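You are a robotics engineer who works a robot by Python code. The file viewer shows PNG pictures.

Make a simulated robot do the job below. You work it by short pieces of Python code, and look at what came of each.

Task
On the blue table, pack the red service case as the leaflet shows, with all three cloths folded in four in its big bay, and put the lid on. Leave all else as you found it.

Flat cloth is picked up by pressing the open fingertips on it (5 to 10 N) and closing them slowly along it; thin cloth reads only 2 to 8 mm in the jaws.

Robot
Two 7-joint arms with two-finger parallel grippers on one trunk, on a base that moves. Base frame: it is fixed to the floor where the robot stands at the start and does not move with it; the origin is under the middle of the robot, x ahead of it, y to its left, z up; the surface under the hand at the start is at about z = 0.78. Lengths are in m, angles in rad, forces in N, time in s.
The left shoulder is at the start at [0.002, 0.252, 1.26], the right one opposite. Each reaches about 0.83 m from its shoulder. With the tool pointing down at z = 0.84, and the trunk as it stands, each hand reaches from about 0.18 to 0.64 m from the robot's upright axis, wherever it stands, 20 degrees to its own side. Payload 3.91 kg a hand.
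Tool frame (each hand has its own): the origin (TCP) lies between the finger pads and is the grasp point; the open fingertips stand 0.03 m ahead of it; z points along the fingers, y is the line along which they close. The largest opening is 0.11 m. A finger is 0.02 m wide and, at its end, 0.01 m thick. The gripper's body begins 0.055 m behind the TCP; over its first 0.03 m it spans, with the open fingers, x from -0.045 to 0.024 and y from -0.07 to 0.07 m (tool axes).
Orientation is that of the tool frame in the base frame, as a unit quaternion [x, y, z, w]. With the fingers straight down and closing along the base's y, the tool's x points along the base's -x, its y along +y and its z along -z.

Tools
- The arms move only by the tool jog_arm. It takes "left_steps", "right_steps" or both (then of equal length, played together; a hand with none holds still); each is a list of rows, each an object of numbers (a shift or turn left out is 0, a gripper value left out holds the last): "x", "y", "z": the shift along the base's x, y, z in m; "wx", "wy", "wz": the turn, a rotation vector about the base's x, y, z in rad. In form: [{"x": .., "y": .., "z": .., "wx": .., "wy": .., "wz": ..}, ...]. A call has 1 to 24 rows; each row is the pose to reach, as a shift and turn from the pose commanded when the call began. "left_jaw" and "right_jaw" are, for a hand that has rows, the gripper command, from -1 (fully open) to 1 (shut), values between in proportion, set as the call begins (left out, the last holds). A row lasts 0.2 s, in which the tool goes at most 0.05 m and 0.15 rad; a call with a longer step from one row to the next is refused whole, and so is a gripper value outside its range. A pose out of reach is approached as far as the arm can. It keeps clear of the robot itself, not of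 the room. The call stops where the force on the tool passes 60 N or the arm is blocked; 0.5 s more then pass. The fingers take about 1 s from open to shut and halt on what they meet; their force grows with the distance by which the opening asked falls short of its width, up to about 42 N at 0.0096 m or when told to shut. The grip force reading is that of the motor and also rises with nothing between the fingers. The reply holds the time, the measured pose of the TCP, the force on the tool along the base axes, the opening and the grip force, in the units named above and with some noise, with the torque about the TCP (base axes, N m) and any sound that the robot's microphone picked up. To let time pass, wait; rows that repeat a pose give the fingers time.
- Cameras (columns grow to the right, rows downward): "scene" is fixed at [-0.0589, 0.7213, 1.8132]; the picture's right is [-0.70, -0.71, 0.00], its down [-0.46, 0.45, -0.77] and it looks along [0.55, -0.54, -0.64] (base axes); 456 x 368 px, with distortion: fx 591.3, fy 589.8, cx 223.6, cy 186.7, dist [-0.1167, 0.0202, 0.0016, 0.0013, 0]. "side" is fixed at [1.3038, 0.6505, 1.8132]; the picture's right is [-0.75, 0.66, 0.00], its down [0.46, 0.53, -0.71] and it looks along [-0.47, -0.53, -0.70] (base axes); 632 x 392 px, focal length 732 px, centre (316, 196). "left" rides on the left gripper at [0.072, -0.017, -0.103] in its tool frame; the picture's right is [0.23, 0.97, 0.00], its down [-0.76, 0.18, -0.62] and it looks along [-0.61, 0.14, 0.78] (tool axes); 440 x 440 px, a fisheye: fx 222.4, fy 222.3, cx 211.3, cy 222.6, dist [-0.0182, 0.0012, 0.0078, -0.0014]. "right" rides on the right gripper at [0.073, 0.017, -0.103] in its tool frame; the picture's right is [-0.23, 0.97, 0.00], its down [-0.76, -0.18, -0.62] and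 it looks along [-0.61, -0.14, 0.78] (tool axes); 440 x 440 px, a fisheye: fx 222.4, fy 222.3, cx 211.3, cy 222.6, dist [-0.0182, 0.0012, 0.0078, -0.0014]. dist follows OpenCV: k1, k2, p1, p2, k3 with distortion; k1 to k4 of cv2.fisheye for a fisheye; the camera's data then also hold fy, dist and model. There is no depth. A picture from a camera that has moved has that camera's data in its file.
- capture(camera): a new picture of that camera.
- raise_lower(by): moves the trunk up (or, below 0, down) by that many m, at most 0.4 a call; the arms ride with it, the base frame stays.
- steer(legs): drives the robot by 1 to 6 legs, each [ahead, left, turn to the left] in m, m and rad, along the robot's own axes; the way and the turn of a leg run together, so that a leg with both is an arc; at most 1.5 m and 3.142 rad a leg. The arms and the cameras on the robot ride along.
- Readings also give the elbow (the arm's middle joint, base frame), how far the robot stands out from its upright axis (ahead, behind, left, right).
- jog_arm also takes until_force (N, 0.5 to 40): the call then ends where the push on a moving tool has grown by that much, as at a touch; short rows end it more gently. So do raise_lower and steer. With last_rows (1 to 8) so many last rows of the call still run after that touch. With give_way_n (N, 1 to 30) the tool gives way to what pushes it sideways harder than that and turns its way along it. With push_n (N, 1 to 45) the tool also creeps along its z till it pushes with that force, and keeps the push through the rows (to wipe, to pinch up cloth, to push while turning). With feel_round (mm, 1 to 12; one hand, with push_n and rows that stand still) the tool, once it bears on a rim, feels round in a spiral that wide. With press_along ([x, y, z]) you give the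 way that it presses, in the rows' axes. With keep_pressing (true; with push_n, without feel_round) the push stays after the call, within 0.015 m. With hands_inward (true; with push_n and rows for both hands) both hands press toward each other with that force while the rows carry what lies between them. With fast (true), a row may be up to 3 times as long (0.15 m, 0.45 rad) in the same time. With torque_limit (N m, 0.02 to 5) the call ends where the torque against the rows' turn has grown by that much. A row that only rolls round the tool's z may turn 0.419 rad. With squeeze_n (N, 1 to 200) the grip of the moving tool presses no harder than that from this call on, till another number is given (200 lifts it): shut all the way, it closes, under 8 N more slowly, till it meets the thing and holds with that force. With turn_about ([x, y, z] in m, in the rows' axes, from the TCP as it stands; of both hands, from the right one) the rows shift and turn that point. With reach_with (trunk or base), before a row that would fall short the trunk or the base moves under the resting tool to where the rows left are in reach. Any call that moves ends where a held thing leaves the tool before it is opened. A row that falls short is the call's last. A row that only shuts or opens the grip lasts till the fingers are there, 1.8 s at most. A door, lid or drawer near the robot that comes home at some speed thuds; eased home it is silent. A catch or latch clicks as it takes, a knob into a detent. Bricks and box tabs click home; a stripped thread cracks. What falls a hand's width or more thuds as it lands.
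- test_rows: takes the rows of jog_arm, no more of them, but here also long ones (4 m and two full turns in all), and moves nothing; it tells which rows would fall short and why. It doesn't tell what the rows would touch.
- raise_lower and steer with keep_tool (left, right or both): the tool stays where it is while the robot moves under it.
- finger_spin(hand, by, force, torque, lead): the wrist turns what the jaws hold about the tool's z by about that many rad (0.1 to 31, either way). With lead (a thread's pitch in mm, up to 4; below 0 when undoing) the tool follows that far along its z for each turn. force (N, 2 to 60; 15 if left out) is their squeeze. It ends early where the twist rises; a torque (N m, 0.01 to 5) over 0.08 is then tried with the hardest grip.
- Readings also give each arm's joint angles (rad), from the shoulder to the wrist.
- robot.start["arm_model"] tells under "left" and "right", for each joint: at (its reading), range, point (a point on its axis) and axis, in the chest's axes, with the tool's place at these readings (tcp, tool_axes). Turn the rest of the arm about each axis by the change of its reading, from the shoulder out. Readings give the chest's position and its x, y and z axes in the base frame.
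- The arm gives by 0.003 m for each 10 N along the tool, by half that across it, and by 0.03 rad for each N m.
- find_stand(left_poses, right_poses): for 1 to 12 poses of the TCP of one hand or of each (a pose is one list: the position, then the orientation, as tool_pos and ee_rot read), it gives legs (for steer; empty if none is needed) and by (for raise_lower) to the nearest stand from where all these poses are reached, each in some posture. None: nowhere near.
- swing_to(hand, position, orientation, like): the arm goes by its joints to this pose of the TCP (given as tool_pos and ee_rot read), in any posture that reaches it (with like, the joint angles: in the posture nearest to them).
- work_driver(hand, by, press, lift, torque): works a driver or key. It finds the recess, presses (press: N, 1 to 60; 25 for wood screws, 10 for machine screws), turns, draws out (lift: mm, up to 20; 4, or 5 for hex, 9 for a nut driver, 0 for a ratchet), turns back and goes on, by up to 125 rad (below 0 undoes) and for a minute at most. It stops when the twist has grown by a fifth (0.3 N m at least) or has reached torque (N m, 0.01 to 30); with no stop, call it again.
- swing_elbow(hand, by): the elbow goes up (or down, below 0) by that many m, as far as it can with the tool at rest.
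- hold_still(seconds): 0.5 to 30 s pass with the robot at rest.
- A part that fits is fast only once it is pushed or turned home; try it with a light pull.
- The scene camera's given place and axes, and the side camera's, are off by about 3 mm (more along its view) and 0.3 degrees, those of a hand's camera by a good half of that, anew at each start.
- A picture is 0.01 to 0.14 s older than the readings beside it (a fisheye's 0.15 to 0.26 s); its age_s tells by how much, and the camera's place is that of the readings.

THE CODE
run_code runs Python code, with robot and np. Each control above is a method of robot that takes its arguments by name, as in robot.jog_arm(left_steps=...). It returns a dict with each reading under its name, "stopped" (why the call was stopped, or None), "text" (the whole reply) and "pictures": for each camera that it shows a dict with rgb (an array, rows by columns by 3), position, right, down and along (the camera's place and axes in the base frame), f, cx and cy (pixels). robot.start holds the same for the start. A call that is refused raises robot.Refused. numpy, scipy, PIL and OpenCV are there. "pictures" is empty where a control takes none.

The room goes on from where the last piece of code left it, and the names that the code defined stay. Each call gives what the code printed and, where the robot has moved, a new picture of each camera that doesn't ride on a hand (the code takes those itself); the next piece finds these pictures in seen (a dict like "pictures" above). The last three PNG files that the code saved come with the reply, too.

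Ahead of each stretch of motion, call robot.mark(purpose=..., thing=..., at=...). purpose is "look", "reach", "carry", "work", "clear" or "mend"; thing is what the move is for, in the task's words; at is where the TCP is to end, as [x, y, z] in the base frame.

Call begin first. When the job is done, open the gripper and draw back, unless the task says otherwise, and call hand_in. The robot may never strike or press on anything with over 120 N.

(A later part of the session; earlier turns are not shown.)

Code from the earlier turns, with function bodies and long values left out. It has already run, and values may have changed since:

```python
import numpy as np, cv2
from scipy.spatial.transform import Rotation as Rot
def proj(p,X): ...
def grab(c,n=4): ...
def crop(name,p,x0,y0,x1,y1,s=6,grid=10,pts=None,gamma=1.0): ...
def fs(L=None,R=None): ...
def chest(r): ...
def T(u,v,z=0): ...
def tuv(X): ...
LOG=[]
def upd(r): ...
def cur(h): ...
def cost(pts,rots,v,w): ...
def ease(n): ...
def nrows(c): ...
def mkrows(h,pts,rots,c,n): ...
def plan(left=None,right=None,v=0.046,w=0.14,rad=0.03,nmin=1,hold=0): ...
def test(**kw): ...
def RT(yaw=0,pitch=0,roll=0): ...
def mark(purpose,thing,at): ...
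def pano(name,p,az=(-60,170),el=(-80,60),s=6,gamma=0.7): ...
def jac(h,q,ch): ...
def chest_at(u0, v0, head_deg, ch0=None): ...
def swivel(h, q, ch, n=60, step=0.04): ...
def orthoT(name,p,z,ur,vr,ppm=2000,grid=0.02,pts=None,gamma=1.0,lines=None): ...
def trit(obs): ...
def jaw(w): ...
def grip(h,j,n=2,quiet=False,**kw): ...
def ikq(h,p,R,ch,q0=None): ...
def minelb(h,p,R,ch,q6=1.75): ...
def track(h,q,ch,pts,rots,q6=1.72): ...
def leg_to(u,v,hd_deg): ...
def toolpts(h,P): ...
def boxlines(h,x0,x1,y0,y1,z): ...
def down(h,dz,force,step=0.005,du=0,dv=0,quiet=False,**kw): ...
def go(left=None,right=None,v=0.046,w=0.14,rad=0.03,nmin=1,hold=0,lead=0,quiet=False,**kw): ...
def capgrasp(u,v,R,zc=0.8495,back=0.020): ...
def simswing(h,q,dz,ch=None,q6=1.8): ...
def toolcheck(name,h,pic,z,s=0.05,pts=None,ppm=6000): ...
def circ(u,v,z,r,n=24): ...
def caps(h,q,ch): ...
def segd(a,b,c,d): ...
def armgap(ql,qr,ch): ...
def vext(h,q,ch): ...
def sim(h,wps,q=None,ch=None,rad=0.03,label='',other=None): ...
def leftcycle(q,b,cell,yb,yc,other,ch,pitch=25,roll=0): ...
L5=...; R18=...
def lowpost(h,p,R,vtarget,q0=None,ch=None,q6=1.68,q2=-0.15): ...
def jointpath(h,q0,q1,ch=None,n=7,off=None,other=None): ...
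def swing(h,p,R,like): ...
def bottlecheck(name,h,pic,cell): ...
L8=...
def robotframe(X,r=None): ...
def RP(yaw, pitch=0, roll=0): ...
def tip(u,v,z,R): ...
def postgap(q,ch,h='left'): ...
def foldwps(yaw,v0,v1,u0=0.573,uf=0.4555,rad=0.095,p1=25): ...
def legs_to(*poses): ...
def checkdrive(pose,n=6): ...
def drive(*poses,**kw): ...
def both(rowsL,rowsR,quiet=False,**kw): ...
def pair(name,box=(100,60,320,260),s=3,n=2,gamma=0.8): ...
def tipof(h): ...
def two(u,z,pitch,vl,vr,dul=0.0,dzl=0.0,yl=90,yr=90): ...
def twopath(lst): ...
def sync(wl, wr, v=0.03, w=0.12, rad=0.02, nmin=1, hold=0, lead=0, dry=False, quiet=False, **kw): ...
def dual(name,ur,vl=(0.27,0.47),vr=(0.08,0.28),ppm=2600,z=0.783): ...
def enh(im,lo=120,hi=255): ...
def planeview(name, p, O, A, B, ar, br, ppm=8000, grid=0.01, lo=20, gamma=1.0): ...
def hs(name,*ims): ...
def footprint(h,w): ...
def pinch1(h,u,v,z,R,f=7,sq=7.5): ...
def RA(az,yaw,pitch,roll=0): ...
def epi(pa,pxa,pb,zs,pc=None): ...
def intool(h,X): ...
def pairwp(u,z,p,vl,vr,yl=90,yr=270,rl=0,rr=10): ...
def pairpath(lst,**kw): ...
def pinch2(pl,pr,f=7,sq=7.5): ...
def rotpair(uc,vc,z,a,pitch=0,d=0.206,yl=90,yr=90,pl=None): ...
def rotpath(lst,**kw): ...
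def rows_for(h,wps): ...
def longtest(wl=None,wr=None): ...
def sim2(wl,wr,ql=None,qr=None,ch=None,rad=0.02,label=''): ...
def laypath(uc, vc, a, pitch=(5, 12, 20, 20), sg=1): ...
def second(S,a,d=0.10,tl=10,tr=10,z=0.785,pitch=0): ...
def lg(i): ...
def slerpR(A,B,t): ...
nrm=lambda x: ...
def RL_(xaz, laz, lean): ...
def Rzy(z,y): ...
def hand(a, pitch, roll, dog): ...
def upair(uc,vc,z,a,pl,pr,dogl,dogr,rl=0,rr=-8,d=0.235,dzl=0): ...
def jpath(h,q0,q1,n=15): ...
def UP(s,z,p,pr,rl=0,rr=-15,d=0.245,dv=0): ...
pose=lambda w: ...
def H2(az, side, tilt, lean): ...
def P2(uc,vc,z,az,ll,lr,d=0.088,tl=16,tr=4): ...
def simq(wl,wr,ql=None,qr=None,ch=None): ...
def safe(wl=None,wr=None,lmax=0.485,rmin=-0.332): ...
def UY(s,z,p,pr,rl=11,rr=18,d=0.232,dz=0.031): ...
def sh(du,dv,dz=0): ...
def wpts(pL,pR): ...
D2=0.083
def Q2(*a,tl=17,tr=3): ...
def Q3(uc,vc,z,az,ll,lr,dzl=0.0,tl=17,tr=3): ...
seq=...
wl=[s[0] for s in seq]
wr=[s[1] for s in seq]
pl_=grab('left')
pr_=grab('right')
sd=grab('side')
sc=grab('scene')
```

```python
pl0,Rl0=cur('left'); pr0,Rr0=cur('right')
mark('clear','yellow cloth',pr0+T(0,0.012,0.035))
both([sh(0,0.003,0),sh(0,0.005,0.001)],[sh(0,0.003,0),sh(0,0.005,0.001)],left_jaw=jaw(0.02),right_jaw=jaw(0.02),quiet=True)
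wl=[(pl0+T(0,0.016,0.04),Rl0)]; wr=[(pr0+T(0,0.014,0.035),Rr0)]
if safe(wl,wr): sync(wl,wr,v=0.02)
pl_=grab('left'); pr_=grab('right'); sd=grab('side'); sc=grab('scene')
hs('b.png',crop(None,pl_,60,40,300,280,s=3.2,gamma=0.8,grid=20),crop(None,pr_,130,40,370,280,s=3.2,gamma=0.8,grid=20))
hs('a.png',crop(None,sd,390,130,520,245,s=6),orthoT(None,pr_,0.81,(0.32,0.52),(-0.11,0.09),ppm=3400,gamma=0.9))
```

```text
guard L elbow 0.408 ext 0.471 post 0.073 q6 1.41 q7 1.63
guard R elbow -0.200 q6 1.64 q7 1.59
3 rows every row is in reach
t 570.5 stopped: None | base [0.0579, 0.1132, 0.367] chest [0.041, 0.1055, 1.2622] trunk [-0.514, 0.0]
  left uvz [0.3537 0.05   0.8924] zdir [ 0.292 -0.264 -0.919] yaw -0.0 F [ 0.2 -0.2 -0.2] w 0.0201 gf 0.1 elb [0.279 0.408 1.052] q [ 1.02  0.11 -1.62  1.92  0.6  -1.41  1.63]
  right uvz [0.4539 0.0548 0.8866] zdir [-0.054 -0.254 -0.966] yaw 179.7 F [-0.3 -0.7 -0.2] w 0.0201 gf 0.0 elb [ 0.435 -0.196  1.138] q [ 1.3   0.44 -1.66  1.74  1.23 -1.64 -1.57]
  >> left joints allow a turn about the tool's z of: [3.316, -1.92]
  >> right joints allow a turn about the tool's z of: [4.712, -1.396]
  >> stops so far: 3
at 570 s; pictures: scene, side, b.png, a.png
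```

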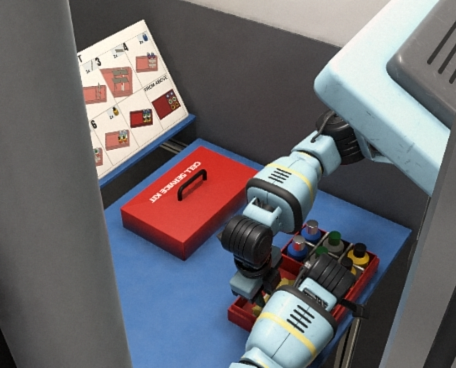

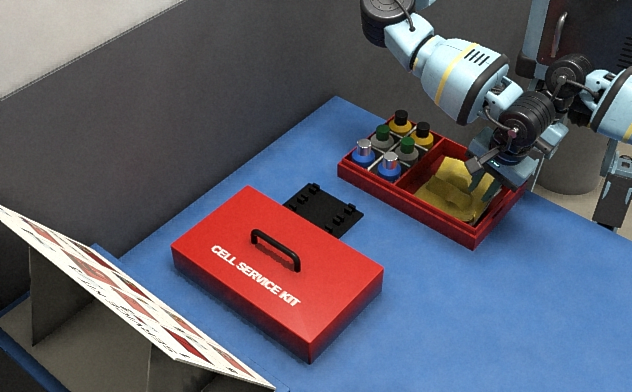

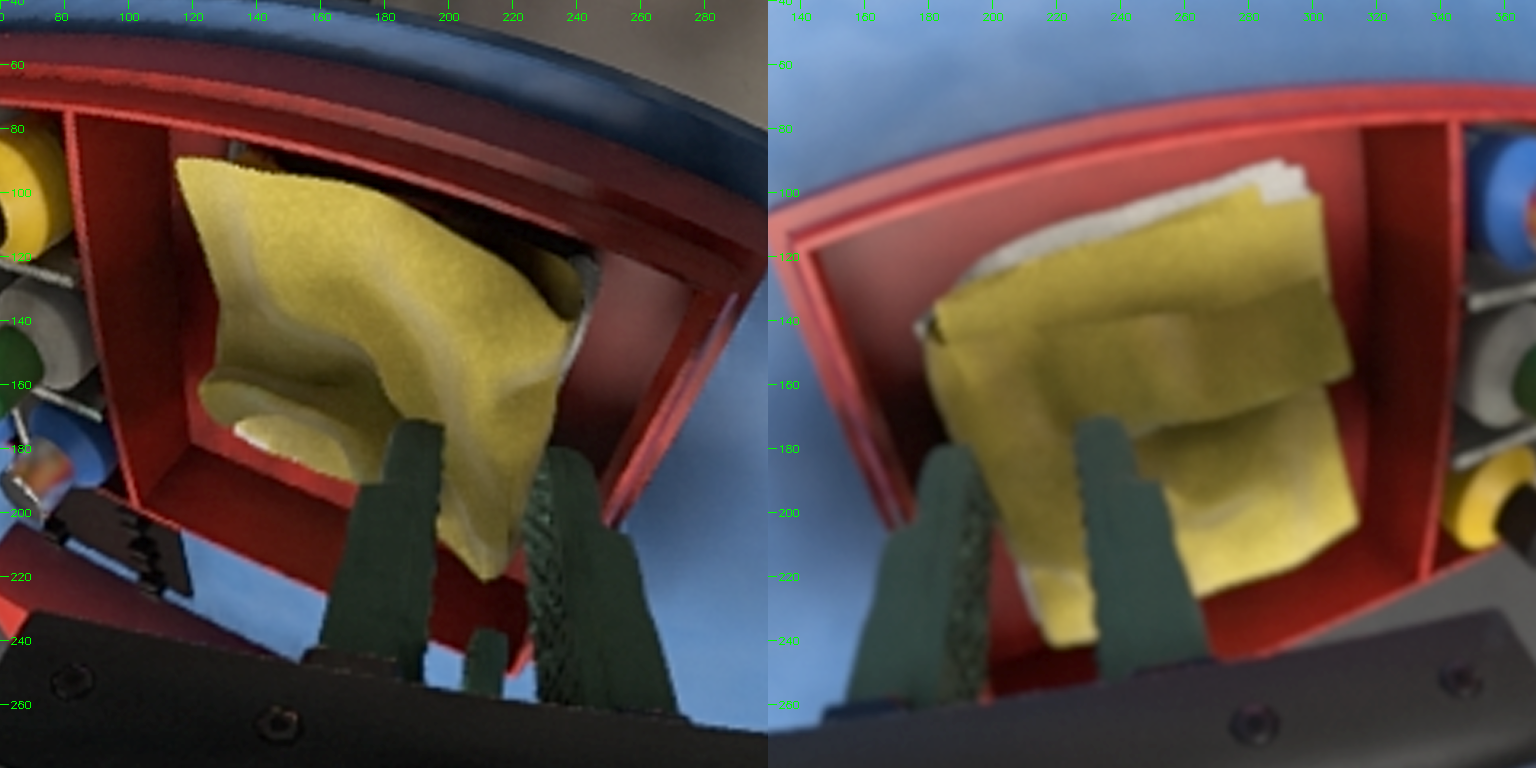

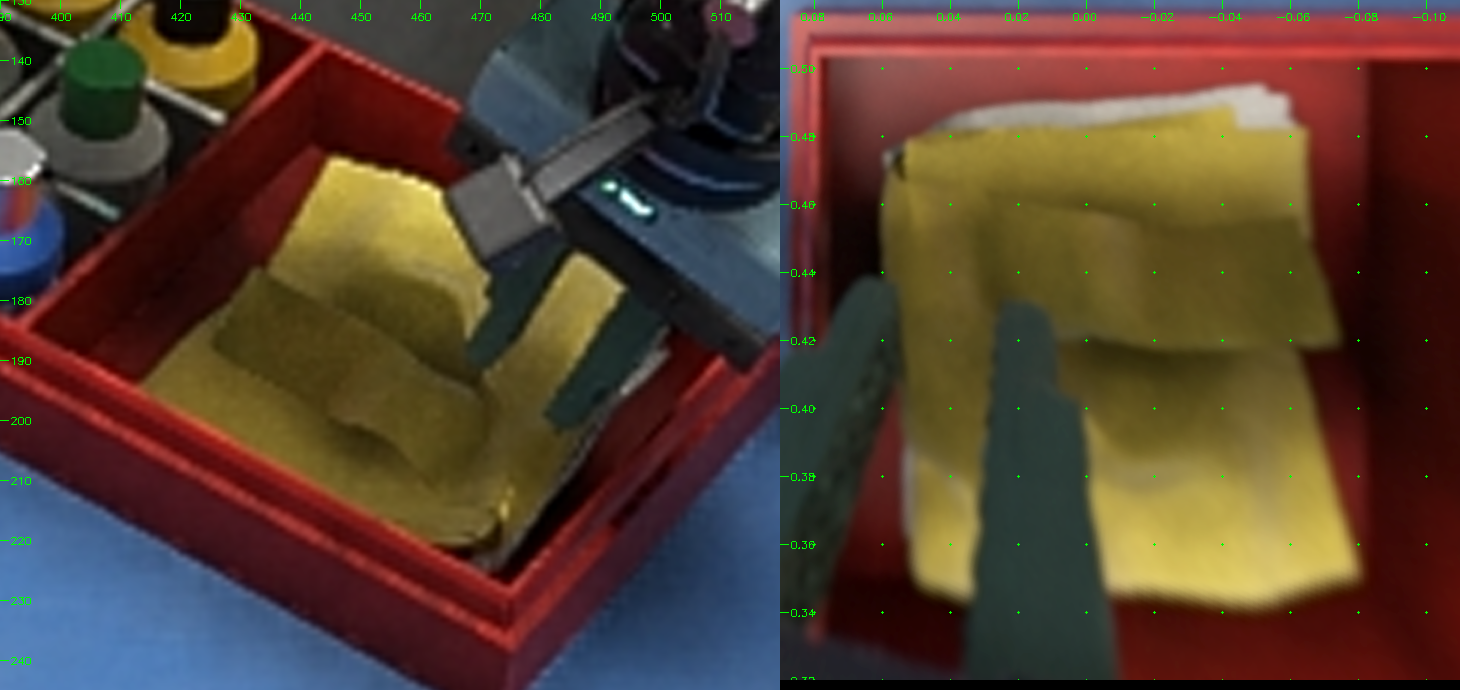

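```python
pr_=grab('right',8); pl_=grab('left',8); sd=grab('side',8)
print('crest right end',trit([(sd,(432.5,174.5)),(pr_,(312.5,156))]),trit([(sd,(432.5,174.5)),(pr_,(312.5,156)),(pl_,(122.5,161))]))
print('hem far right',trit([(sd,(425,187.5)),(pr_,(302,127))]))
print('near right',trit([(sd,(444.5,156.5)),(pr_,(314,203)),(pl_,(115.5,90))]))
print('far-left',trit([(sd,(472,221)),(pr_,(183,137))]))
def enh(im):
    g=im.astype(float); lo,hi=np.percentile(g,2),np.percentile(g,99); return np.clip((g-lo)/(hi-lo)*255,0,255).astype(np.uint8)
hs('a.png',enh(crop(None,pl_,110,120,220,215,s=7)),enh(crop(None,pr_,210,100,325,200,s=7)))
hs('b.png',enh(crop(None,sd,410,150,500,228,s=10)))
```

```text
crest right end (array([ 0.432 , -0.059 ,  0.8303]), [array([0. , 0.1]), array([0.1, 0.1])]) (array([ 0.4228, -0.0667,  0.8193]), [array([-1.3, -0. ]), array([-0.5,  2.2]), array([0.9, 0.6])])
hem far right (array([ 0.458 , -0.0577,  0.8155]), [array([-0.1, -0.1]), array([-0.3, -0.1])])
near right (array([ 0.3445, -0.0846,  0.8039]), [array([-0.6, -0.2]), array([-0.1,  0.7]), array([0.9, 0.2])])
far-left (array([0.4751, 0.0558, 0.8104]), [array([-1.9, -0.2]), array([-3.1,  3.1])])
at 570 s; pictures: a.png, b.png
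```

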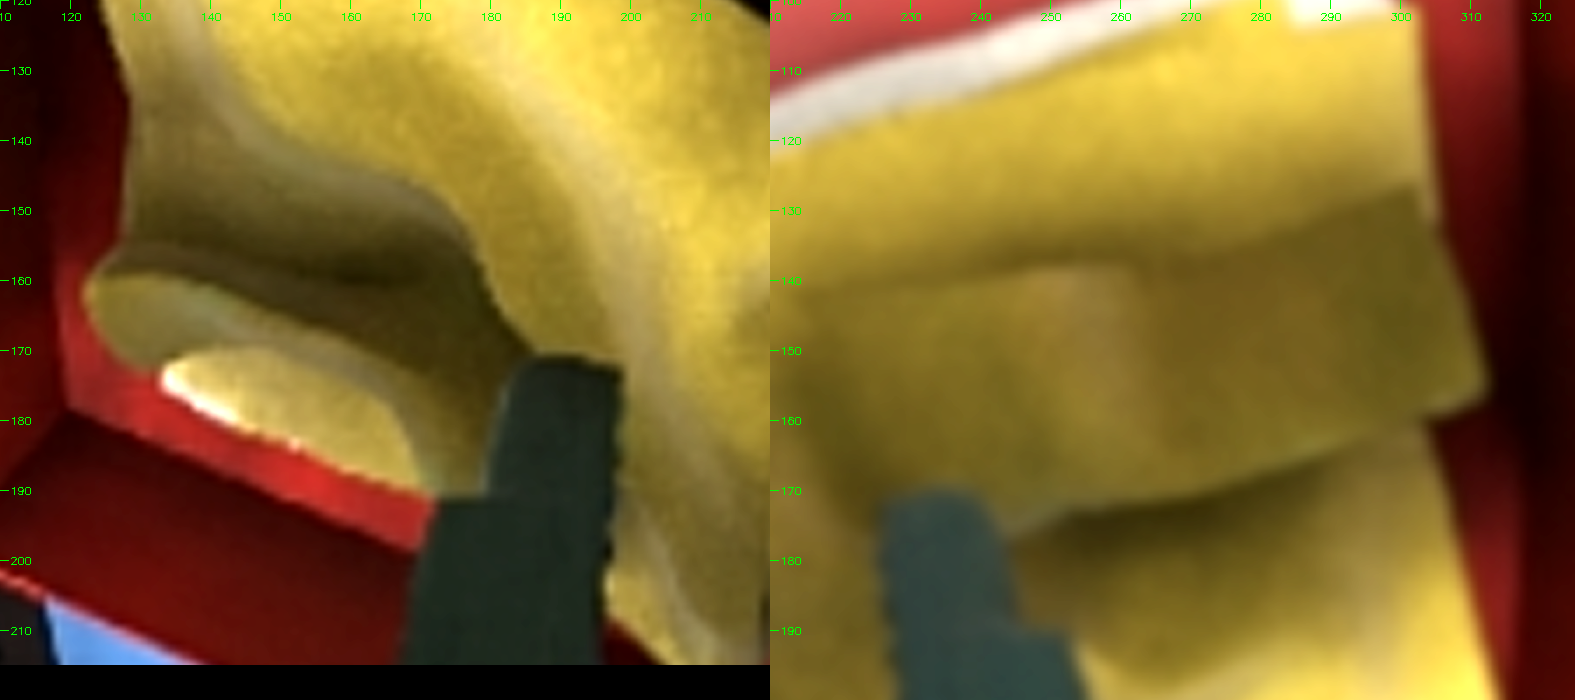

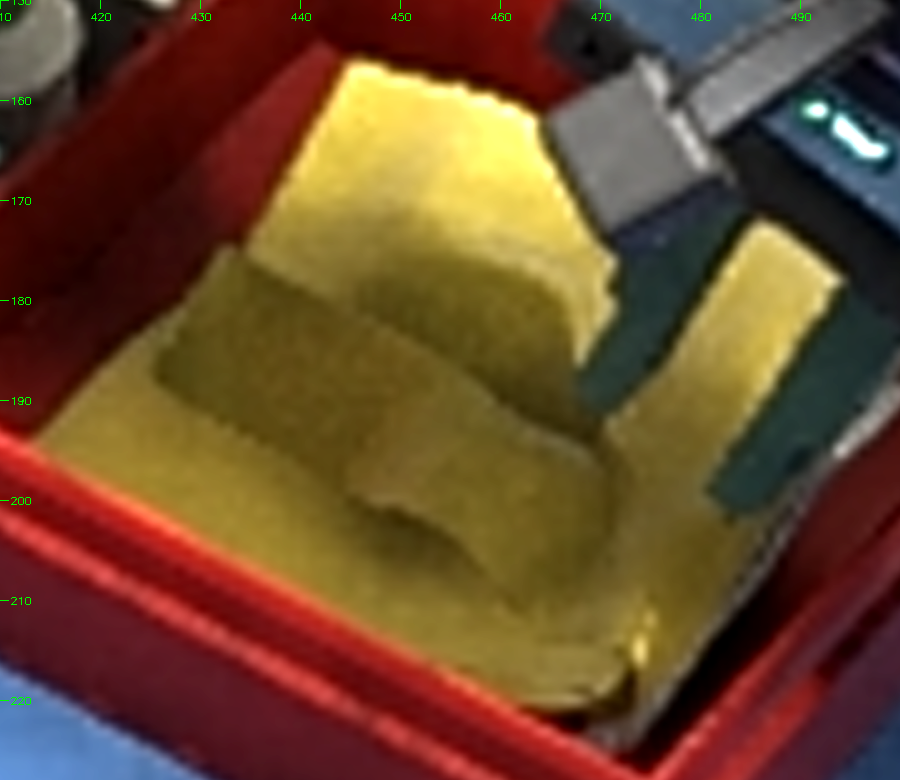

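```python
def pl(i):
    r=LOG[i]; s='%d t%.0f ch%s '%(i,r['clock'],np.round(tuv(r['chest position']),2))
    for h in('left','right'):
        R=Rot.from_quat(r[h+'_ee_rot']); s+='\n     %s %s z%s x%s e%s q%s w%.3f'%(h[0],np.round(tuv(r[h+'_tool_pos']),3),np.round(tuv(R.apply([0,0,1])),2),np.round(tuv(R.apply([1,0,0])),2),np.round(tuv(r[h+'_elbow']),2),np.round(r[h+'_joint angles'],2),r[h+'_gripper_width'])
    print(s)
for i in range(175,199): pl(i)
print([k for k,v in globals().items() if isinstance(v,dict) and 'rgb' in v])
```

```text
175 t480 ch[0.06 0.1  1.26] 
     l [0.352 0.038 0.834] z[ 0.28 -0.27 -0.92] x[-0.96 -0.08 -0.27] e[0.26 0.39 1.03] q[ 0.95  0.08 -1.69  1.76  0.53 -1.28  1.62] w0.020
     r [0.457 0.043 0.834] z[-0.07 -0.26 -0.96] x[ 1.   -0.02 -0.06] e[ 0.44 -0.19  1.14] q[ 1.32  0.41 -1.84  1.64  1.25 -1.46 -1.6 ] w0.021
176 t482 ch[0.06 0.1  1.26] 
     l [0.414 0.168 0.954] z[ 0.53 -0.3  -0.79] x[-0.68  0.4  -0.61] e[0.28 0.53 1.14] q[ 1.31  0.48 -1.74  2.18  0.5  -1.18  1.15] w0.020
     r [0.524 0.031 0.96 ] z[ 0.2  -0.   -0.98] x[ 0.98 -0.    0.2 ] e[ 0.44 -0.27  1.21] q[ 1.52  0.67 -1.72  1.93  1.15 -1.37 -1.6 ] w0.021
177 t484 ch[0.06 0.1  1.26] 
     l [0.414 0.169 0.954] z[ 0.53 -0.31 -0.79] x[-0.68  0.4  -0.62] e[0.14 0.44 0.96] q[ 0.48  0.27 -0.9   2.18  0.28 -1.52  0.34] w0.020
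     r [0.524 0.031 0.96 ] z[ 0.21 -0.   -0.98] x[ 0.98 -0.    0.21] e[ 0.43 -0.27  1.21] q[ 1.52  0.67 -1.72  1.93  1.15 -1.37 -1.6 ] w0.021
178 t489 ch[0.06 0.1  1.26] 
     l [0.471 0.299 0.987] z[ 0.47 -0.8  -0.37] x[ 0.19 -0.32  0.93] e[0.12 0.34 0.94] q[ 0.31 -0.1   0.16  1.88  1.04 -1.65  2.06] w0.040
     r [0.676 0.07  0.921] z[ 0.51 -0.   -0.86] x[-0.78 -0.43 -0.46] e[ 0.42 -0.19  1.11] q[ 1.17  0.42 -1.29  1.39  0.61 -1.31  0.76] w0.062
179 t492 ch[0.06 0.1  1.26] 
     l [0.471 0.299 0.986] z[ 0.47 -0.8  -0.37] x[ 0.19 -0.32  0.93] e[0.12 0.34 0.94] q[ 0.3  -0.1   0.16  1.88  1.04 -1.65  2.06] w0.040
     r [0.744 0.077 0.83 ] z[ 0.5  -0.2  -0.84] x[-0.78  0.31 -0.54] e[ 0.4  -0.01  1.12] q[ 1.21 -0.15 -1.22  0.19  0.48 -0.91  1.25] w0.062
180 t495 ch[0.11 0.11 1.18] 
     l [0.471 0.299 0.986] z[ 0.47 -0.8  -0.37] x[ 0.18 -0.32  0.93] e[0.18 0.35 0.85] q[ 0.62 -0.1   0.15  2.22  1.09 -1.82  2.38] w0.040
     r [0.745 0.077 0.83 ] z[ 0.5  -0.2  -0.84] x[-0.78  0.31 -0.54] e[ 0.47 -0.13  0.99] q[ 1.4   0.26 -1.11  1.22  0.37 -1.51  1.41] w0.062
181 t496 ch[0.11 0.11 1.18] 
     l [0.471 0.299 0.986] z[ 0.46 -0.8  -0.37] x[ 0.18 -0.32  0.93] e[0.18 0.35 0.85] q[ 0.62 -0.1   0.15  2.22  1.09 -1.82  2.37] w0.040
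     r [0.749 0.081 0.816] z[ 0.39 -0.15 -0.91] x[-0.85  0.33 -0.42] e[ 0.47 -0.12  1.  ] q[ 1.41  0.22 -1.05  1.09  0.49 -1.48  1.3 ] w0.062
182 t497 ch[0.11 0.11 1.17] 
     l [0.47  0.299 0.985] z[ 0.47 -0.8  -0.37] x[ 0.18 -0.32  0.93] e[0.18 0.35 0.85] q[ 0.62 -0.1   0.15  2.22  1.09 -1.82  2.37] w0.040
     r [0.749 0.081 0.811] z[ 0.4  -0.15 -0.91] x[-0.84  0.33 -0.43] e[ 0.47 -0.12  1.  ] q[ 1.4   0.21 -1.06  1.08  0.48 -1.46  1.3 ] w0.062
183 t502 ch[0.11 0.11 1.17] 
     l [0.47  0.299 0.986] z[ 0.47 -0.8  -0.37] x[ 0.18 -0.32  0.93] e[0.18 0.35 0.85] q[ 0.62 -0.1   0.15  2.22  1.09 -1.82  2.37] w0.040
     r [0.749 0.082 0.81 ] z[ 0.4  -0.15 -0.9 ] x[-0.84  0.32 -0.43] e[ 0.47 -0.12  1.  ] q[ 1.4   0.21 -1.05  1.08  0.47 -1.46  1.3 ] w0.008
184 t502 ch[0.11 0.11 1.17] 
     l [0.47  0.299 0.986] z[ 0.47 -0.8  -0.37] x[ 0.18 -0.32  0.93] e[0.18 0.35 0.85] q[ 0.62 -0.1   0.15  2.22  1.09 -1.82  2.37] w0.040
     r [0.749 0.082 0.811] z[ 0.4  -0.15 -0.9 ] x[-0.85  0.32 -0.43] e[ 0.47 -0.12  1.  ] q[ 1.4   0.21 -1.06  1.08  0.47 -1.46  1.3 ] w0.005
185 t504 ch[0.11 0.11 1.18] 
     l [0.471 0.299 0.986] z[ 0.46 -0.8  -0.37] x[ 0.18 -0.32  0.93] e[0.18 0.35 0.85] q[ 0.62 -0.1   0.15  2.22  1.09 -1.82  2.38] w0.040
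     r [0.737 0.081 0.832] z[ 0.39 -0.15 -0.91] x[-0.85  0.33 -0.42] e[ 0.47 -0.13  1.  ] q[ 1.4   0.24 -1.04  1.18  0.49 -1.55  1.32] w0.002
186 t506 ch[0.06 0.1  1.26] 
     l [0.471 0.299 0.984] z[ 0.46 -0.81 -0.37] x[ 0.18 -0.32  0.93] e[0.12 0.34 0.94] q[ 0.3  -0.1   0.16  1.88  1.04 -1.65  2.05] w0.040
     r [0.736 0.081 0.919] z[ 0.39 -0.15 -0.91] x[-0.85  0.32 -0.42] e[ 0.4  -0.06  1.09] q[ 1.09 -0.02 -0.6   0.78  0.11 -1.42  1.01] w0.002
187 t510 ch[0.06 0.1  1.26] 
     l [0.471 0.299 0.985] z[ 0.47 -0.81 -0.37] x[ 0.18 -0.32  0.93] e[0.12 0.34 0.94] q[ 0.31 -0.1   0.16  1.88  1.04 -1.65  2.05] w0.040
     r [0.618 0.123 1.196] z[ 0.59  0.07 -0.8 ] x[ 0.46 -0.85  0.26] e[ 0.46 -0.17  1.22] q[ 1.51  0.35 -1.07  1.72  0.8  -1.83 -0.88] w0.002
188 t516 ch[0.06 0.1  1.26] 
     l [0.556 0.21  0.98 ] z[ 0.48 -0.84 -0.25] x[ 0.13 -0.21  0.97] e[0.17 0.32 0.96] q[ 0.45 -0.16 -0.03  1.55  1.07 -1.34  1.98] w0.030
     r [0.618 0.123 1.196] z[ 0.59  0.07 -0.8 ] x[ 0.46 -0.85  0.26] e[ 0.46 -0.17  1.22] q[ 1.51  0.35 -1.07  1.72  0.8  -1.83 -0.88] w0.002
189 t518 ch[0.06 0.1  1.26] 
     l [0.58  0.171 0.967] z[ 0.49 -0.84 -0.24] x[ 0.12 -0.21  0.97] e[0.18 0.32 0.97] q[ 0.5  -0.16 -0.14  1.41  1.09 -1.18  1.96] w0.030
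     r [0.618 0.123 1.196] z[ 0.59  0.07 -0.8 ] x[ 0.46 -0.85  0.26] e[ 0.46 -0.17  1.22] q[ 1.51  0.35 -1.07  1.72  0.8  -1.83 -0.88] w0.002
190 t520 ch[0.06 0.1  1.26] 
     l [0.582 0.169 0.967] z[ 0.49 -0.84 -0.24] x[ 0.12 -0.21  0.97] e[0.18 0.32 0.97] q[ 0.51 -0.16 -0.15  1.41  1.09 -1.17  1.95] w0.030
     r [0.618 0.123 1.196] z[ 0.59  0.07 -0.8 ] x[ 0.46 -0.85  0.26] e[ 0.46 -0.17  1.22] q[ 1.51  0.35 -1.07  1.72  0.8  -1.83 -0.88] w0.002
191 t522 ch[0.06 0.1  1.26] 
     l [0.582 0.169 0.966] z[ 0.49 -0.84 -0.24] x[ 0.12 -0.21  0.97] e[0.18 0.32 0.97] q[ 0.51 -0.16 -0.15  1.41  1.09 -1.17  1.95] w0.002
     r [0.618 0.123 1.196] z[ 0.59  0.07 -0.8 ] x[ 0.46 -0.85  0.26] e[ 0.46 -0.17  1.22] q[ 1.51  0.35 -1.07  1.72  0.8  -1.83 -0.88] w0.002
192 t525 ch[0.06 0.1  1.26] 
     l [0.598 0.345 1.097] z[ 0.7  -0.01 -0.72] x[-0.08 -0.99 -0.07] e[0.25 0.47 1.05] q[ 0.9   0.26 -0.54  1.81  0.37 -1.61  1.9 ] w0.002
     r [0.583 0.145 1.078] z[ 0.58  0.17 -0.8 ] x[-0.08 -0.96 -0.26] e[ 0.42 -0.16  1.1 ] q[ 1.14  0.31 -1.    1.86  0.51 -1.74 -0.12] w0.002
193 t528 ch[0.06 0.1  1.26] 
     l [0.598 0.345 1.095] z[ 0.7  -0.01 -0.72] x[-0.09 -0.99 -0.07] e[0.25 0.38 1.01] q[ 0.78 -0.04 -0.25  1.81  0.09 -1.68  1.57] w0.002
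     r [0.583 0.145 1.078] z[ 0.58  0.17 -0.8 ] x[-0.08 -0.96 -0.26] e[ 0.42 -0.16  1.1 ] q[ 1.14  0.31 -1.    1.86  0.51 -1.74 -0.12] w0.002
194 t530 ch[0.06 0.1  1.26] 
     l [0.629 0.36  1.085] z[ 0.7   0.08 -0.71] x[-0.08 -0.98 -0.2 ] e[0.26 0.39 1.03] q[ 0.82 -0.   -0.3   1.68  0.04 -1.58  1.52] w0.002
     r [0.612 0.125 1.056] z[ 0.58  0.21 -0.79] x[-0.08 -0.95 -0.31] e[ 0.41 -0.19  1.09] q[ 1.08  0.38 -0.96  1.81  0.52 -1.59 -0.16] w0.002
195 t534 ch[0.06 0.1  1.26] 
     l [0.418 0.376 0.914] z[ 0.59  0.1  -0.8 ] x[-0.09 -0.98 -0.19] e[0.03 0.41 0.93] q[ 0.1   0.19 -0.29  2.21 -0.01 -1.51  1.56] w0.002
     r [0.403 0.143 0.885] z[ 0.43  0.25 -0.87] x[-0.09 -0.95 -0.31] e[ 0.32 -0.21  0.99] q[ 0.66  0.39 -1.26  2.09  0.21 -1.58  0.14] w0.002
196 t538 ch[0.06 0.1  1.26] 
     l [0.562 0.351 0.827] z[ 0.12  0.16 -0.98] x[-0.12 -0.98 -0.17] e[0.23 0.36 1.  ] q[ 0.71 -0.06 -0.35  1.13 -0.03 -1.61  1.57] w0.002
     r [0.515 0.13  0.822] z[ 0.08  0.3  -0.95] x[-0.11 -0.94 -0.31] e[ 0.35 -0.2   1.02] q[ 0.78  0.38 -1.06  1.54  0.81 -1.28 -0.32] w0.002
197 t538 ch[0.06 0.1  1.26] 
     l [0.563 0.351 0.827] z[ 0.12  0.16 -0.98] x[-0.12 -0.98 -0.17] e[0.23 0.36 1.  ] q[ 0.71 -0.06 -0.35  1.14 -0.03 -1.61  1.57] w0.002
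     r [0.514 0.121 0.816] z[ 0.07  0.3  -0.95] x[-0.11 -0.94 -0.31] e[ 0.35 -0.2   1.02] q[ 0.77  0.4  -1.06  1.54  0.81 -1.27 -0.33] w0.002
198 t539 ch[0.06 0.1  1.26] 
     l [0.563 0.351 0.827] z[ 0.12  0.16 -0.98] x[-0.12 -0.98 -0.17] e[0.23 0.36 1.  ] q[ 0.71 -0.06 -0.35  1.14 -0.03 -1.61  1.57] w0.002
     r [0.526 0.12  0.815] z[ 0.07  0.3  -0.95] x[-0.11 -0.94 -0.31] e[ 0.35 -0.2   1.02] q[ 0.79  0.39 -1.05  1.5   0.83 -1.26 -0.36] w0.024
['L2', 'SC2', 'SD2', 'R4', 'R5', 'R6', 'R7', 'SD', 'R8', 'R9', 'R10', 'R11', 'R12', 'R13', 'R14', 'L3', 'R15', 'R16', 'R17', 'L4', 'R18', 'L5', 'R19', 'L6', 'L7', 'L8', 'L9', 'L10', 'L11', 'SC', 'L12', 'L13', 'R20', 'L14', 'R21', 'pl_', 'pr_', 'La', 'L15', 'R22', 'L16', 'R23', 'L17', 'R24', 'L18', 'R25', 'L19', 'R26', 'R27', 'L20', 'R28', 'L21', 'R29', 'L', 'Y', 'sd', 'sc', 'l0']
at 570 s; pictures: none, as the robot has not moved
```

```python
G0=T(0.83,0.36,0.79); cand=[]
for k,v in list(globals().items()):
    if isinstance(v,dict) and 'rgb' in v and v.get('model')=='fisheye':
        uv=proj(v,G0)[0]
        if np.hypot(uv[0]-211,uv[1]-222)<225 and 0<uv[0]<439 and 0<uv[1]<439:
            c=v['rgb'][int(uv[1]),int(uv[0])].astype(int)
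            if c[1]>c[0]+8 and c[1]>c[2]+8: cand.append((np.linalg.norm(v['position']-G0),k,np.round(tuv(v['position']),2),np.round(uv)))
cand.sort(key=lambda c:c[0])
for c in cand: print(c)
ims=[orthoT(None,globals()[c[1]],0.785,(0.70,0.97),(0.23,0.50),ppm=1900) for c in cand[:3]]
hs('a.png',*ims)
```

```text
(np.float64(0.2836654160281503), 'L8', array([0.67, 0.2 , 0.96]), array([293., 183.]))
(np.float64(0.28603810341438946), 'L5', array([0.57, 0.38, 0.91]), array([ 87., 163.]))
(np.float64(0.30906241137096635), 'L4', array([0.57, 0.37, 0.95]), array([103., 136.]))
(np.float64(0.3441060887881869), 'L12', array([0.56, 0.33, 1.  ]), array([71., 87.]))
(np.float64(0.38703466669671605), 'R18', array([0.58, 0.11, 0.94]), array([331., 178.]))
(np.float64(0.4148687860421036), 'L3', array([0.54, 0.21, 1.05]), array([313., 152.]))
(np.float64(0.4499613775118539), 'L15', array([0.52, 0.32, 1.12]), array([173.,  85.]))
(np.float64(0.4515846956915817), 'R24', array([0.48, 0.1 , 0.91]), array([108., 268.]))
(np.float64(0.45195603862620115), 'L10', array([0.48, 0.11, 0.94]), array([400., 212.]))
(np.float64(0.4716637331617408), 'R27', array([0.54, 0.  , 0.89]), array([ 95., 228.]))
(np.float64(0.47859446301394726), 'R26', array([0.48, 0.1 , 0.98]), array([103., 260.]))
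(np.float64(0.47911098091112286), 'L16', array([0.39, 0.32, 0.97]), array([71., 82.]))
(np.float64(0.48353441050604434), 'l0', array([0.45, 0.37, 1.09]), array([ 23., 180.]))
(np.float64(0.5280206454568946), 'R22', array([0.49, 0.09, 1.1 ]), array([197., 201.]))
(np.float64(0.5580069619631741), 'L21', array([0.39, 0.29, 1.13]), array([164.,  96.]))
(np.float64(0.5631708325682726), 'L2', array([0.38, 0.13, 1.05]), array([278., 198.]))
(np.float64(0.5696257754587332), 'R23', array([0.36, 0.09, 0.96]), array([124., 224.]))
(np.float64(0.6194882505997025), 'R29', array([0.37, 0.1 , 1.11]), array([187., 180.]))
at 570 s; pictures: a.png
```

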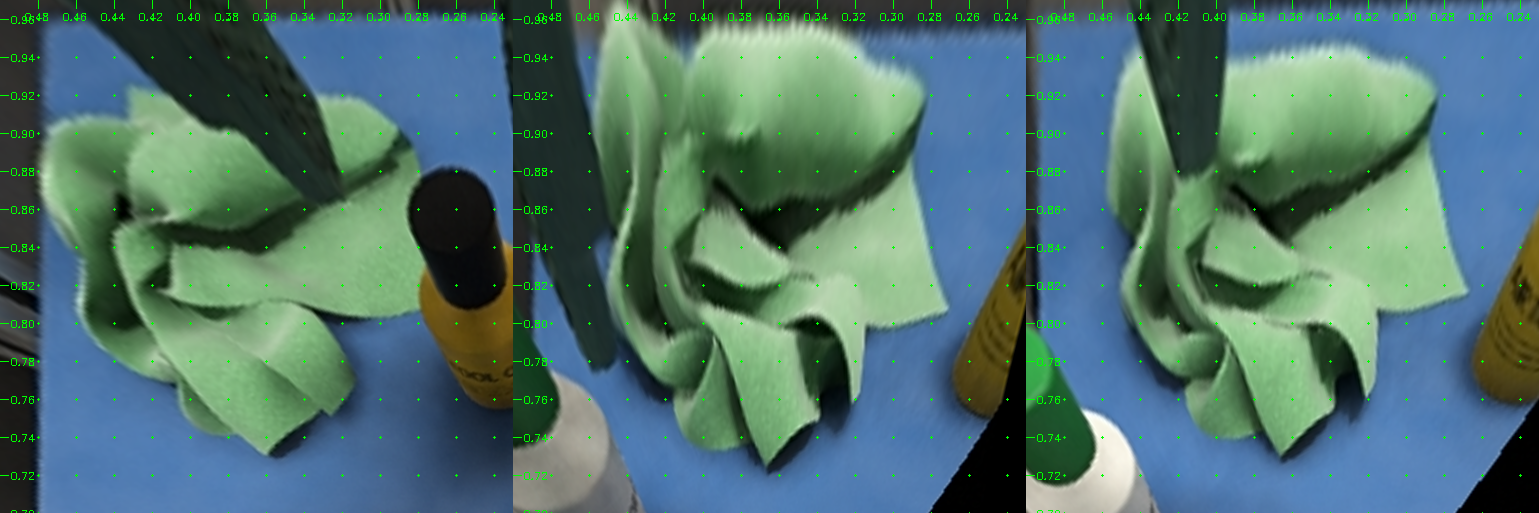

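```python
for i in range(140,166): pl(i)
ims=[crop(None,globals()[k],*(np.round(proj(globals()[k],T(0.76,0.35,0.79))[0])+np.array([[-50,-50],[50,50]])).ravel(),s=5.2) for k in('L8','L5','R18')]
hs('a.png',*ims)
```

```text
6 0.1  1.26] 
     l [0.489 0.282 1.04 ] z[ 0.35 -0.87 -0.34] x[ 0.12 -0.31  0.94] e[0.16 0.4  0.96] q[ 0.46  0.07 -0.01  1.82  1.25 -1.6   2.19] w0.040
     r [0.564 0.084 1.128] z[-0.13  0.4  -0.91] x[-0.28  0.86  0.42] e[ 0.44 -0.26  1.25] q[ 1.62  0.64 -1.35  1.61  1.81 -1.42  2.42] w0.003
141 t365 ch[0.06 0.1  1.26] 
     l [0.535 0.174 1.077] z[ 0.43 -0.82 -0.37] x[ 0.17 -0.33  0.93] e[0.2  0.34 0.98] q[ 0.56 -0.11 -0.22  1.8   0.95 -1.45  2.4 ] w0.040
     r [0.564 0.083 1.127] z[-0.13  0.4  -0.91] x[-0.29  0.86  0.42] e[ 0.44 -0.26  1.25] q[ 1.62  0.64 -1.35  1.61  1.81 -1.42  2.42] w0.003
142 t368 ch[0.06 0.1  1.26] 
     l [0.535 0.174 1.077] z[ 0.43 -0.82 -0.37] x[ 0.17 -0.33  0.93] e[0.2  0.34 0.98] q[ 0.56 -0.11 -0.22  1.8   0.95 -1.45  2.4 ] w0.002
     r [0.564 0.083 1.127] z[-0.13  0.4  -0.91] x[-0.29  0.86  0.42] e[ 0.44 -0.26  1.25] q[ 1.62  0.64 -1.35  1.61  1.81 -1.42  2.42] w0.003
143 t369 ch[0.06 0.1  1.26] 
     l [0.535 0.174 1.077] z[ 0.43 -0.82 -0.37] x[ 0.17 -0.33  0.93] e[0.2  0.34 0.98] q[ 0.56 -0.11 -0.23  1.8   0.95 -1.45  2.4 ] w0.002
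     r [0.563 0.083 1.127] z[-0.13  0.4  -0.91] x[-0.29  0.86  0.42] e[ 0.44 -0.26  1.25] q[ 1.62  0.64 -1.35  1.61  1.81 -1.42  2.42] w0.046
144 t374 ch[0.06 0.1  1.26] 
     l [0.619 0.285 1.19 ] z[ 0.53 -0.17 -0.83] x[-0.39 -0.92 -0.06] e[0.32 0.45 1.15] q[ 1.27  0.17 -0.63  1.54  0.74 -1.76  1.74] w0.002
     r [0.512 0.125 0.977] z[ 0.61  0.68 -0.41] x[-0.27 -0.31 -0.91] e[ 0.41 -0.3   1.16] q[ 1.32  0.74 -1.86  2.12 -0.22 -0.82  1.58] w0.046
145 t380 ch[0.06 0.1  1.26] 
     l [0.618 0.27  1.19 ] z[ 0.26 -0.48 -0.84] x[-0.39  0.74 -0.54] e[0.33 0.47 1.2 ] q[ 1.42  0.25 -0.77  1.26  1.3  -1.64 -0.46] w0.002
     r [0.512 0.125 0.977] z[ 0.61  0.68 -0.41] x[-0.27 -0.3  -0.91] e[ 0.41 -0.3   1.16] q[ 1.32  0.74 -1.86  2.12 -0.22 -0.82  1.58] w0.046
146 t385 ch[0.06 0.1  1.26] 
     l [0.532 0.223 1.188] z[ 0.11 -0.6  -0.8 ] x[ 0.64  0.65 -0.4 ] e[0.31 0.49 1.17] q[ 1.33  0.31 -0.78  1.57  1.51 -1.65 -1.33] w0.002
     r [0.606 0.069 0.99 ] z[-0.03  0.88 -0.47] x[ 0.02 -0.47 -0.88] e[ 0.42 -0.3   1.22] q[ 1.56  0.76 -1.94  1.45 -0.24  0.61  1.44] w0.046
147 t391 ch[0.06 0.1  1.26] 
     l [0.478 0.165 1.213] z[-0.03 -0.65 -0.76] x[ 0.7   0.53 -0.48] e[0.32 0.47 1.16] q[ 1.32  0.23 -0.76  1.68  1.61 -1.67 -1.23] w0.002
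     r [0.612 0.095 1.029] z[-0.38  0.48 -0.79] x[ 0.77 -0.32 -0.56] e[ 0.46 -0.19  1.27] q[ 1.76  0.42 -2.01  1.07 -0.61  1.23  1.06] w0.046
148 t396 ch[0.06 0.1  1.26] 
     l [0.478 0.165 1.213] z[-0.03 -0.65 -0.76] x[ 0.7   0.53 -0.48] e[0.32 0.47 1.16] q[ 1.32  0.23 -0.76  1.68  1.61 -1.67 -1.23] w0.002
     r [0.566 0.159 0.96 ] z[-0.45  0.51 -0.73] x[ 0.74 -0.24 -0.62] e[ 0.46 -0.15  1.22] q[ 1.6   0.3  -1.98  1.03 -0.6   1.13  1.01] w0.034
149 t398 ch[0.06 0.1  1.26] 
     l [0.478 0.165 1.213] z[-0.03 -0.65 -0.76] x[ 0.7   0.53 -0.48] e[0.32 0.47 1.16] q[ 1.32  0.23 -0.76  1.68  1.61 -1.67 -1.23] w0.002
     r [0.566 0.159 0.96 ] z[-0.45  0.51 -0.73] x[ 0.74 -0.24 -0.62] e[ 0.46 -0.15  1.22] q[ 1.6   0.3  -1.98  1.03 -0.6   1.13  1.01] w0.002
150 t400 ch[0.06 0.1  1.26] 
     l [0.583 0.293 1.11 ] z[ 0.54 -0.08 -0.83] x[0.82 0.24 0.51] e[0.29 0.52 1.15] q[ 1.26  0.42 -0.98  1.74  0.82 -1.58 -2.08] w0.002
     r [0.566 0.158 0.961] z[-0.45  0.51 -0.73] x[ 0.75 -0.24 -0.62] e[ 0.46 -0.15  1.22] q[ 1.6   0.3  -1.98  1.04 -0.6   1.13  1.01] w0.002
151 t402 ch[0.06 0.1  1.26] 
     l [0.583 0.293 1.111] z[ 0.55 -0.08 -0.83] x[0.82 0.24 0.51] e[0.28 0.35 1.04] q[ 0.87 -0.13 -0.28  1.74  0.12 -1.92 -2.73] w0.002
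     r [0.566 0.159 0.961] z[-0.45  0.51 -0.73] x[ 0.75 -0.24 -0.62] e[ 0.46 -0.15  1.22] q[ 1.6   0.3  -1.98  1.03 -0.6   1.13  1.01] w0.002
152 t408 ch[0.06 0.1  1.26] 
     l [0.601 0.327 1.092] z[ 0.69 -0.06 -0.72] x[0.72 0.11 0.69] e[0.25 0.44 1.03] q[ 0.85  0.16 -0.47  1.79  0.32 -1.61 -2.68] w0.002
     r [0.588 0.143 1.094] z[ 0.57 -0.16 -0.8 ] x[-0.08 -0.99  0.14] e[ 0.43 -0.09  1.4 ] q[ 2.17  0.09 -2.22  1.67  1.4  -1.22  0.26] w0.002
153 t410 ch[0.06 0.1  1.26] 
     l [0.602 0.327 1.092] z[ 0.69 -0.06 -0.72] x[0.72 0.11 0.69] e[0.25 0.37 1.02] q[ 0.77 -0.05 -0.26  1.79  0.13 -1.66 -2.92] w0.002
     r [0.588 0.143 1.094] z[ 0.57 -0.16 -0.8 ] x[-0.08 -0.99  0.14] e[ 0.43 -0.09  1.4 ] q[ 2.17  0.09 -2.22  1.67  1.4  -1.22  0.26] w0.002
154 t411 ch[0.06 0.1  1.26] 
     l [0.603 0.372 1.093] z[ 0.69 -0.08 -0.72] x[0.72 0.11 0.68] e[0.24 0.44 1.03] q[ 0.82  0.16 -0.31  1.78  0.35 -1.61 -2.83] w0.005
     r [0.587 0.142 1.094] z[ 0.58 -0.16 -0.8 ] x[-0.08 -0.99  0.14] e[ 0.43 -0.09  1.4 ] q[ 2.18  0.09 -2.22  1.68  1.4  -1.22  0.26] w0.002
155 t415 ch[0.06 0.1  1.26] 
     l [0.601 0.37  1.09 ] z[ 0.66  0.13 -0.74] x[0.75 0.01 0.67] e[0.26 0.47 1.05] q[ 0.93  0.27 -0.57  1.77  0.28 -1.67 -2.68] w0.005
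     r [0.586 0.146 1.093] z[ 0.44 -0.37 -0.82] x[-0.08 -0.92  0.37] e[ 0.42 -0.05  1.38] q[ 2.12 -0.02 -2.2   1.44  1.63 -1.41 -0.02] w0.002
156 t418 ch[0.06 0.1  1.26] 
     l [0.569 0.28  1.096] z[ 0.71 -0.05 -0.7 ] x[0.6  0.58 0.56] e[0.24 0.39 1.01] q[ 0.76  0.04 -0.48  1.92  0.15 -1.7  -2.17] w0.002
     r [0.59  0.128 1.215] z[ 0.7  -0.19 -0.68] x[-0.01 -0.97  0.26] e[ 0.39 -0.11  1.47] q[ 2.4   0.14 -2.17  1.74  1.44 -1.32  0.05] w0.002
157 t419 ch[0.06 0.1  1.26] 
     l [0.569 0.28  1.096] z[ 0.71 -0.05 -0.7 ] x[0.6  0.57 0.56] e[0.24 0.39 1.01] q[ 0.76  0.03 -0.47  1.92  0.14 -1.71 -2.18] w0.042
     r [0.589 0.128 1.215] z[ 0.7  -0.19 -0.68] x[-0.01 -0.97  0.26] e[ 0.39 -0.11  1.47] q[ 2.4   0.14 -2.16  1.74  1.44 -1.33  0.05] w0.002
158 t422 ch[0.06 0.1  1.26] 
     l [0.508 0.296 0.995] z[ 0.4  -0.85 -0.34] x[-0.14  0.31 -0.94] e[0.16 0.34 0.96] q[ 0.45 -0.11  0.18  1.69  1.07 -1.7  -1.16] w0.042
     r [0.589 0.128 1.215] z[ 0.7  -0.19 -0.68] x[-0.01 -0.97  0.26] e[ 0.39 -0.11  1.47] q[ 2.4   0.14 -2.17  1.74  1.44 -1.32  0.05] w0.002
159 t429 ch[0.06 0.1  1.26] 
     l [0.508 0.296 0.996] z[ 0.4  -0.85 -0.34] x[-0.14  0.31 -0.94] e[0.16 0.34 0.96] q[ 0.45 -0.12  0.18  1.7   1.07 -1.7  -1.16] w0.042
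     r [0.606 0.112 1.212] z[ 0.63  0.57 -0.53] x[0.39 0.36 0.85] e[ 0.39 -0.27  1.42] q[ 2.35  0.63 -2.22  2.02  0.84 -0.56 -1.72] w0.002
160 t433 ch[0.06 0.1  1.26] 
     l [0.565 0.2   0.983] z[ 0.08 -0.95 -0.31] x[-0.03  0.31 -0.95] e[0.24 0.34 1.01] q[ 0.73 -0.15 -0.02  1.15  1.16 -1.67 -1.39] w0.030
     r [0.606 0.113 1.211] z[ 0.63  0.57 -0.53] x[0.39 0.36 0.85] e[ 0.39 -0.27  1.42] q[ 2.34  0.63 -2.21  2.02  0.83 -0.56 -1.72] w0.002
161 t435 ch[0.06 0.1  1.26] 
     l [0.565 0.2   0.983] z[ 0.09 -0.95 -0.31] x[-0.03  0.31 -0.95] e[0.24 0.34 1.01] q[ 0.73 -0.15 -0.02  1.15  1.16 -1.67 -1.39] w0.002
     r [0.606 0.113 1.211] z[ 0.63  0.57 -0.53] x[0.39 0.36 0.85] e[ 0.39 -0.27  1.42] q[ 2.34  0.63 -2.21  2.02  0.83 -0.56 -1.72] w0.002
162 t440 ch[0.06 0.1  1.26] 
     l [0.599 0.363 1.088] z[ 0.67  0.02 -0.74] x[0.09 0.99 0.1 ] e[0.25 0.46 1.04] q[ 0.88  0.23 -0.48  1.78  0.33 -1.64 -1.34] w0.002
     r [0.585 0.148 1.09 ] z[ 0.51 -0.26 -0.82] x[-0.08 -0.96  0.26] e[ 0.46 -0.11  1.29] q[ 1.81  0.18 -1.76  1.57  1.15 -1.69  0.02] w0.002
163 t443 ch[0.06 0.1  1.26] 
     l [0.6   0.363 1.086] z[ 0.67  0.02 -0.74] x[0.08 0.99 0.1 ] e[0.25 0.38 1.02] q[ 0.78 -0.03 -0.22  1.78  0.07 -1.69 -1.63] w0.002
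     r [0.585 0.148 1.089] z[ 0.51 -0.26 -0.82] x[-0.08 -0.96  0.26] e[ 0.46 -0.11  1.29] q[ 1.8   0.18 -1.77  1.56  1.15 -1.69  0.02] w0.002
164 t447 ch[0.06 0.1  1.26] 
     l [0.419 0.38  0.922] z[ 0.58  0.05 -0.81] x[0.09 0.99 0.13] e[0.04 0.39 0.93] q[ 0.09  0.13 -0.21  2.21  0.04 -1.55 -1.65] w0.002
     r [0.404 0.138 0.924] z[ 0.32 -0.24 -0.92] x[-0.08 -0.97  0.23] e[ 0.45 -0.09  1.19] q[ 1.49  0.13 -1.89  1.88  1.09 -1.68  0.52] w0.002
165 t451 ch[0.06 0.1  1.26] 
     l [0.569 0.346 0.828] z[ 0.11  0.05 -0.99] x[0.16 0.98 0.07] e[0.24 0.36 1.01] q[ 0.73 -0.07 -0.29  1.09  0.05 -1.59 -1.65] w0.002
     r [0.527 0.112 0.826] z[ 0.02 -0.23 -0.97] x[-0.16 -0.96  0.22] e[ 0.44 -0.11  1.14] q[ 1.34  0.18 -1.83  1.24  1.25 -1.39 -0.03] w0.002
at 570 s; pictures: a.png
```

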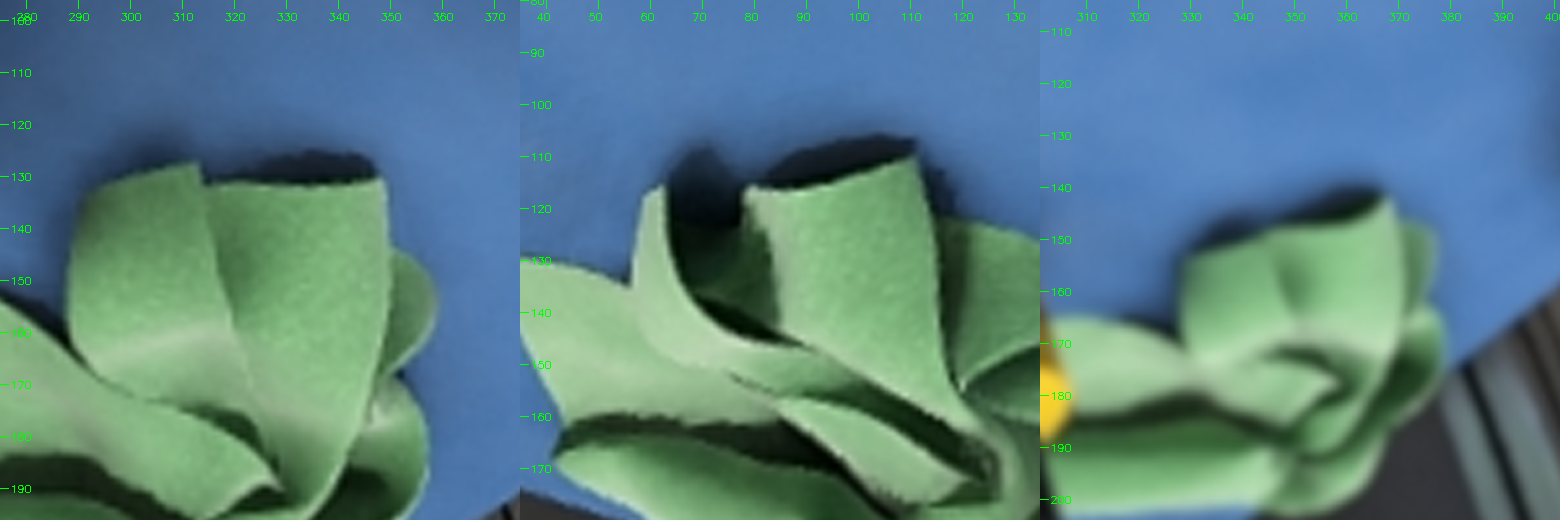

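```python
seen_={}
for i,r in enumerate(LOG):
    if 'chest position' not in r: continue
    k=round(r['trunk travel left (down, up)'][1],2)
    if k not in seen_:
        bx,by,bh=r['robot x, y, heading']; Rz=Rot.from_euler('z',-bh).as_matrix(); c,C=chest(r)
        seen_[k]=i; print(i,k,np.round(Rz@(c-np.array([bx,by,0])),3),np.round(Rot.from_matrix(Rz@C).as_euler('xyz',degrees=True),1))
print('C2',trit([(L8,(348.5,130.5)),(L5,(111,110.5)),(R18,(368,142))]))
print('C3',trit([(L8,(313,127.5)),(L5,(62.5,115.5))]))
for p_ in (0,): print(fs(L=[pose((tip(0.755,0.36,0.79,RA(-10,90,48)),RA(-10,90,48)))]))
```

```text
0 0.0 [-0.02   0.001  1.262] [0.  6.9 0. ]
180 0.09 [ 0.036 -0.001  1.175] [-0.  23.7 -0. ]
C2 (array([0.7321, 0.3665, 0.782 ]), [array([1.8, 1.7]), array([-1.5,  1.7]), array([-1.2, -2.3])])
C3 (array([0.7498, 0.3239, 0.7897]), [array([0.1, 0.5]), array([-0. , -0.5])])
legs: []
by: -0.2
at 570 s; pictures: scene, side
```

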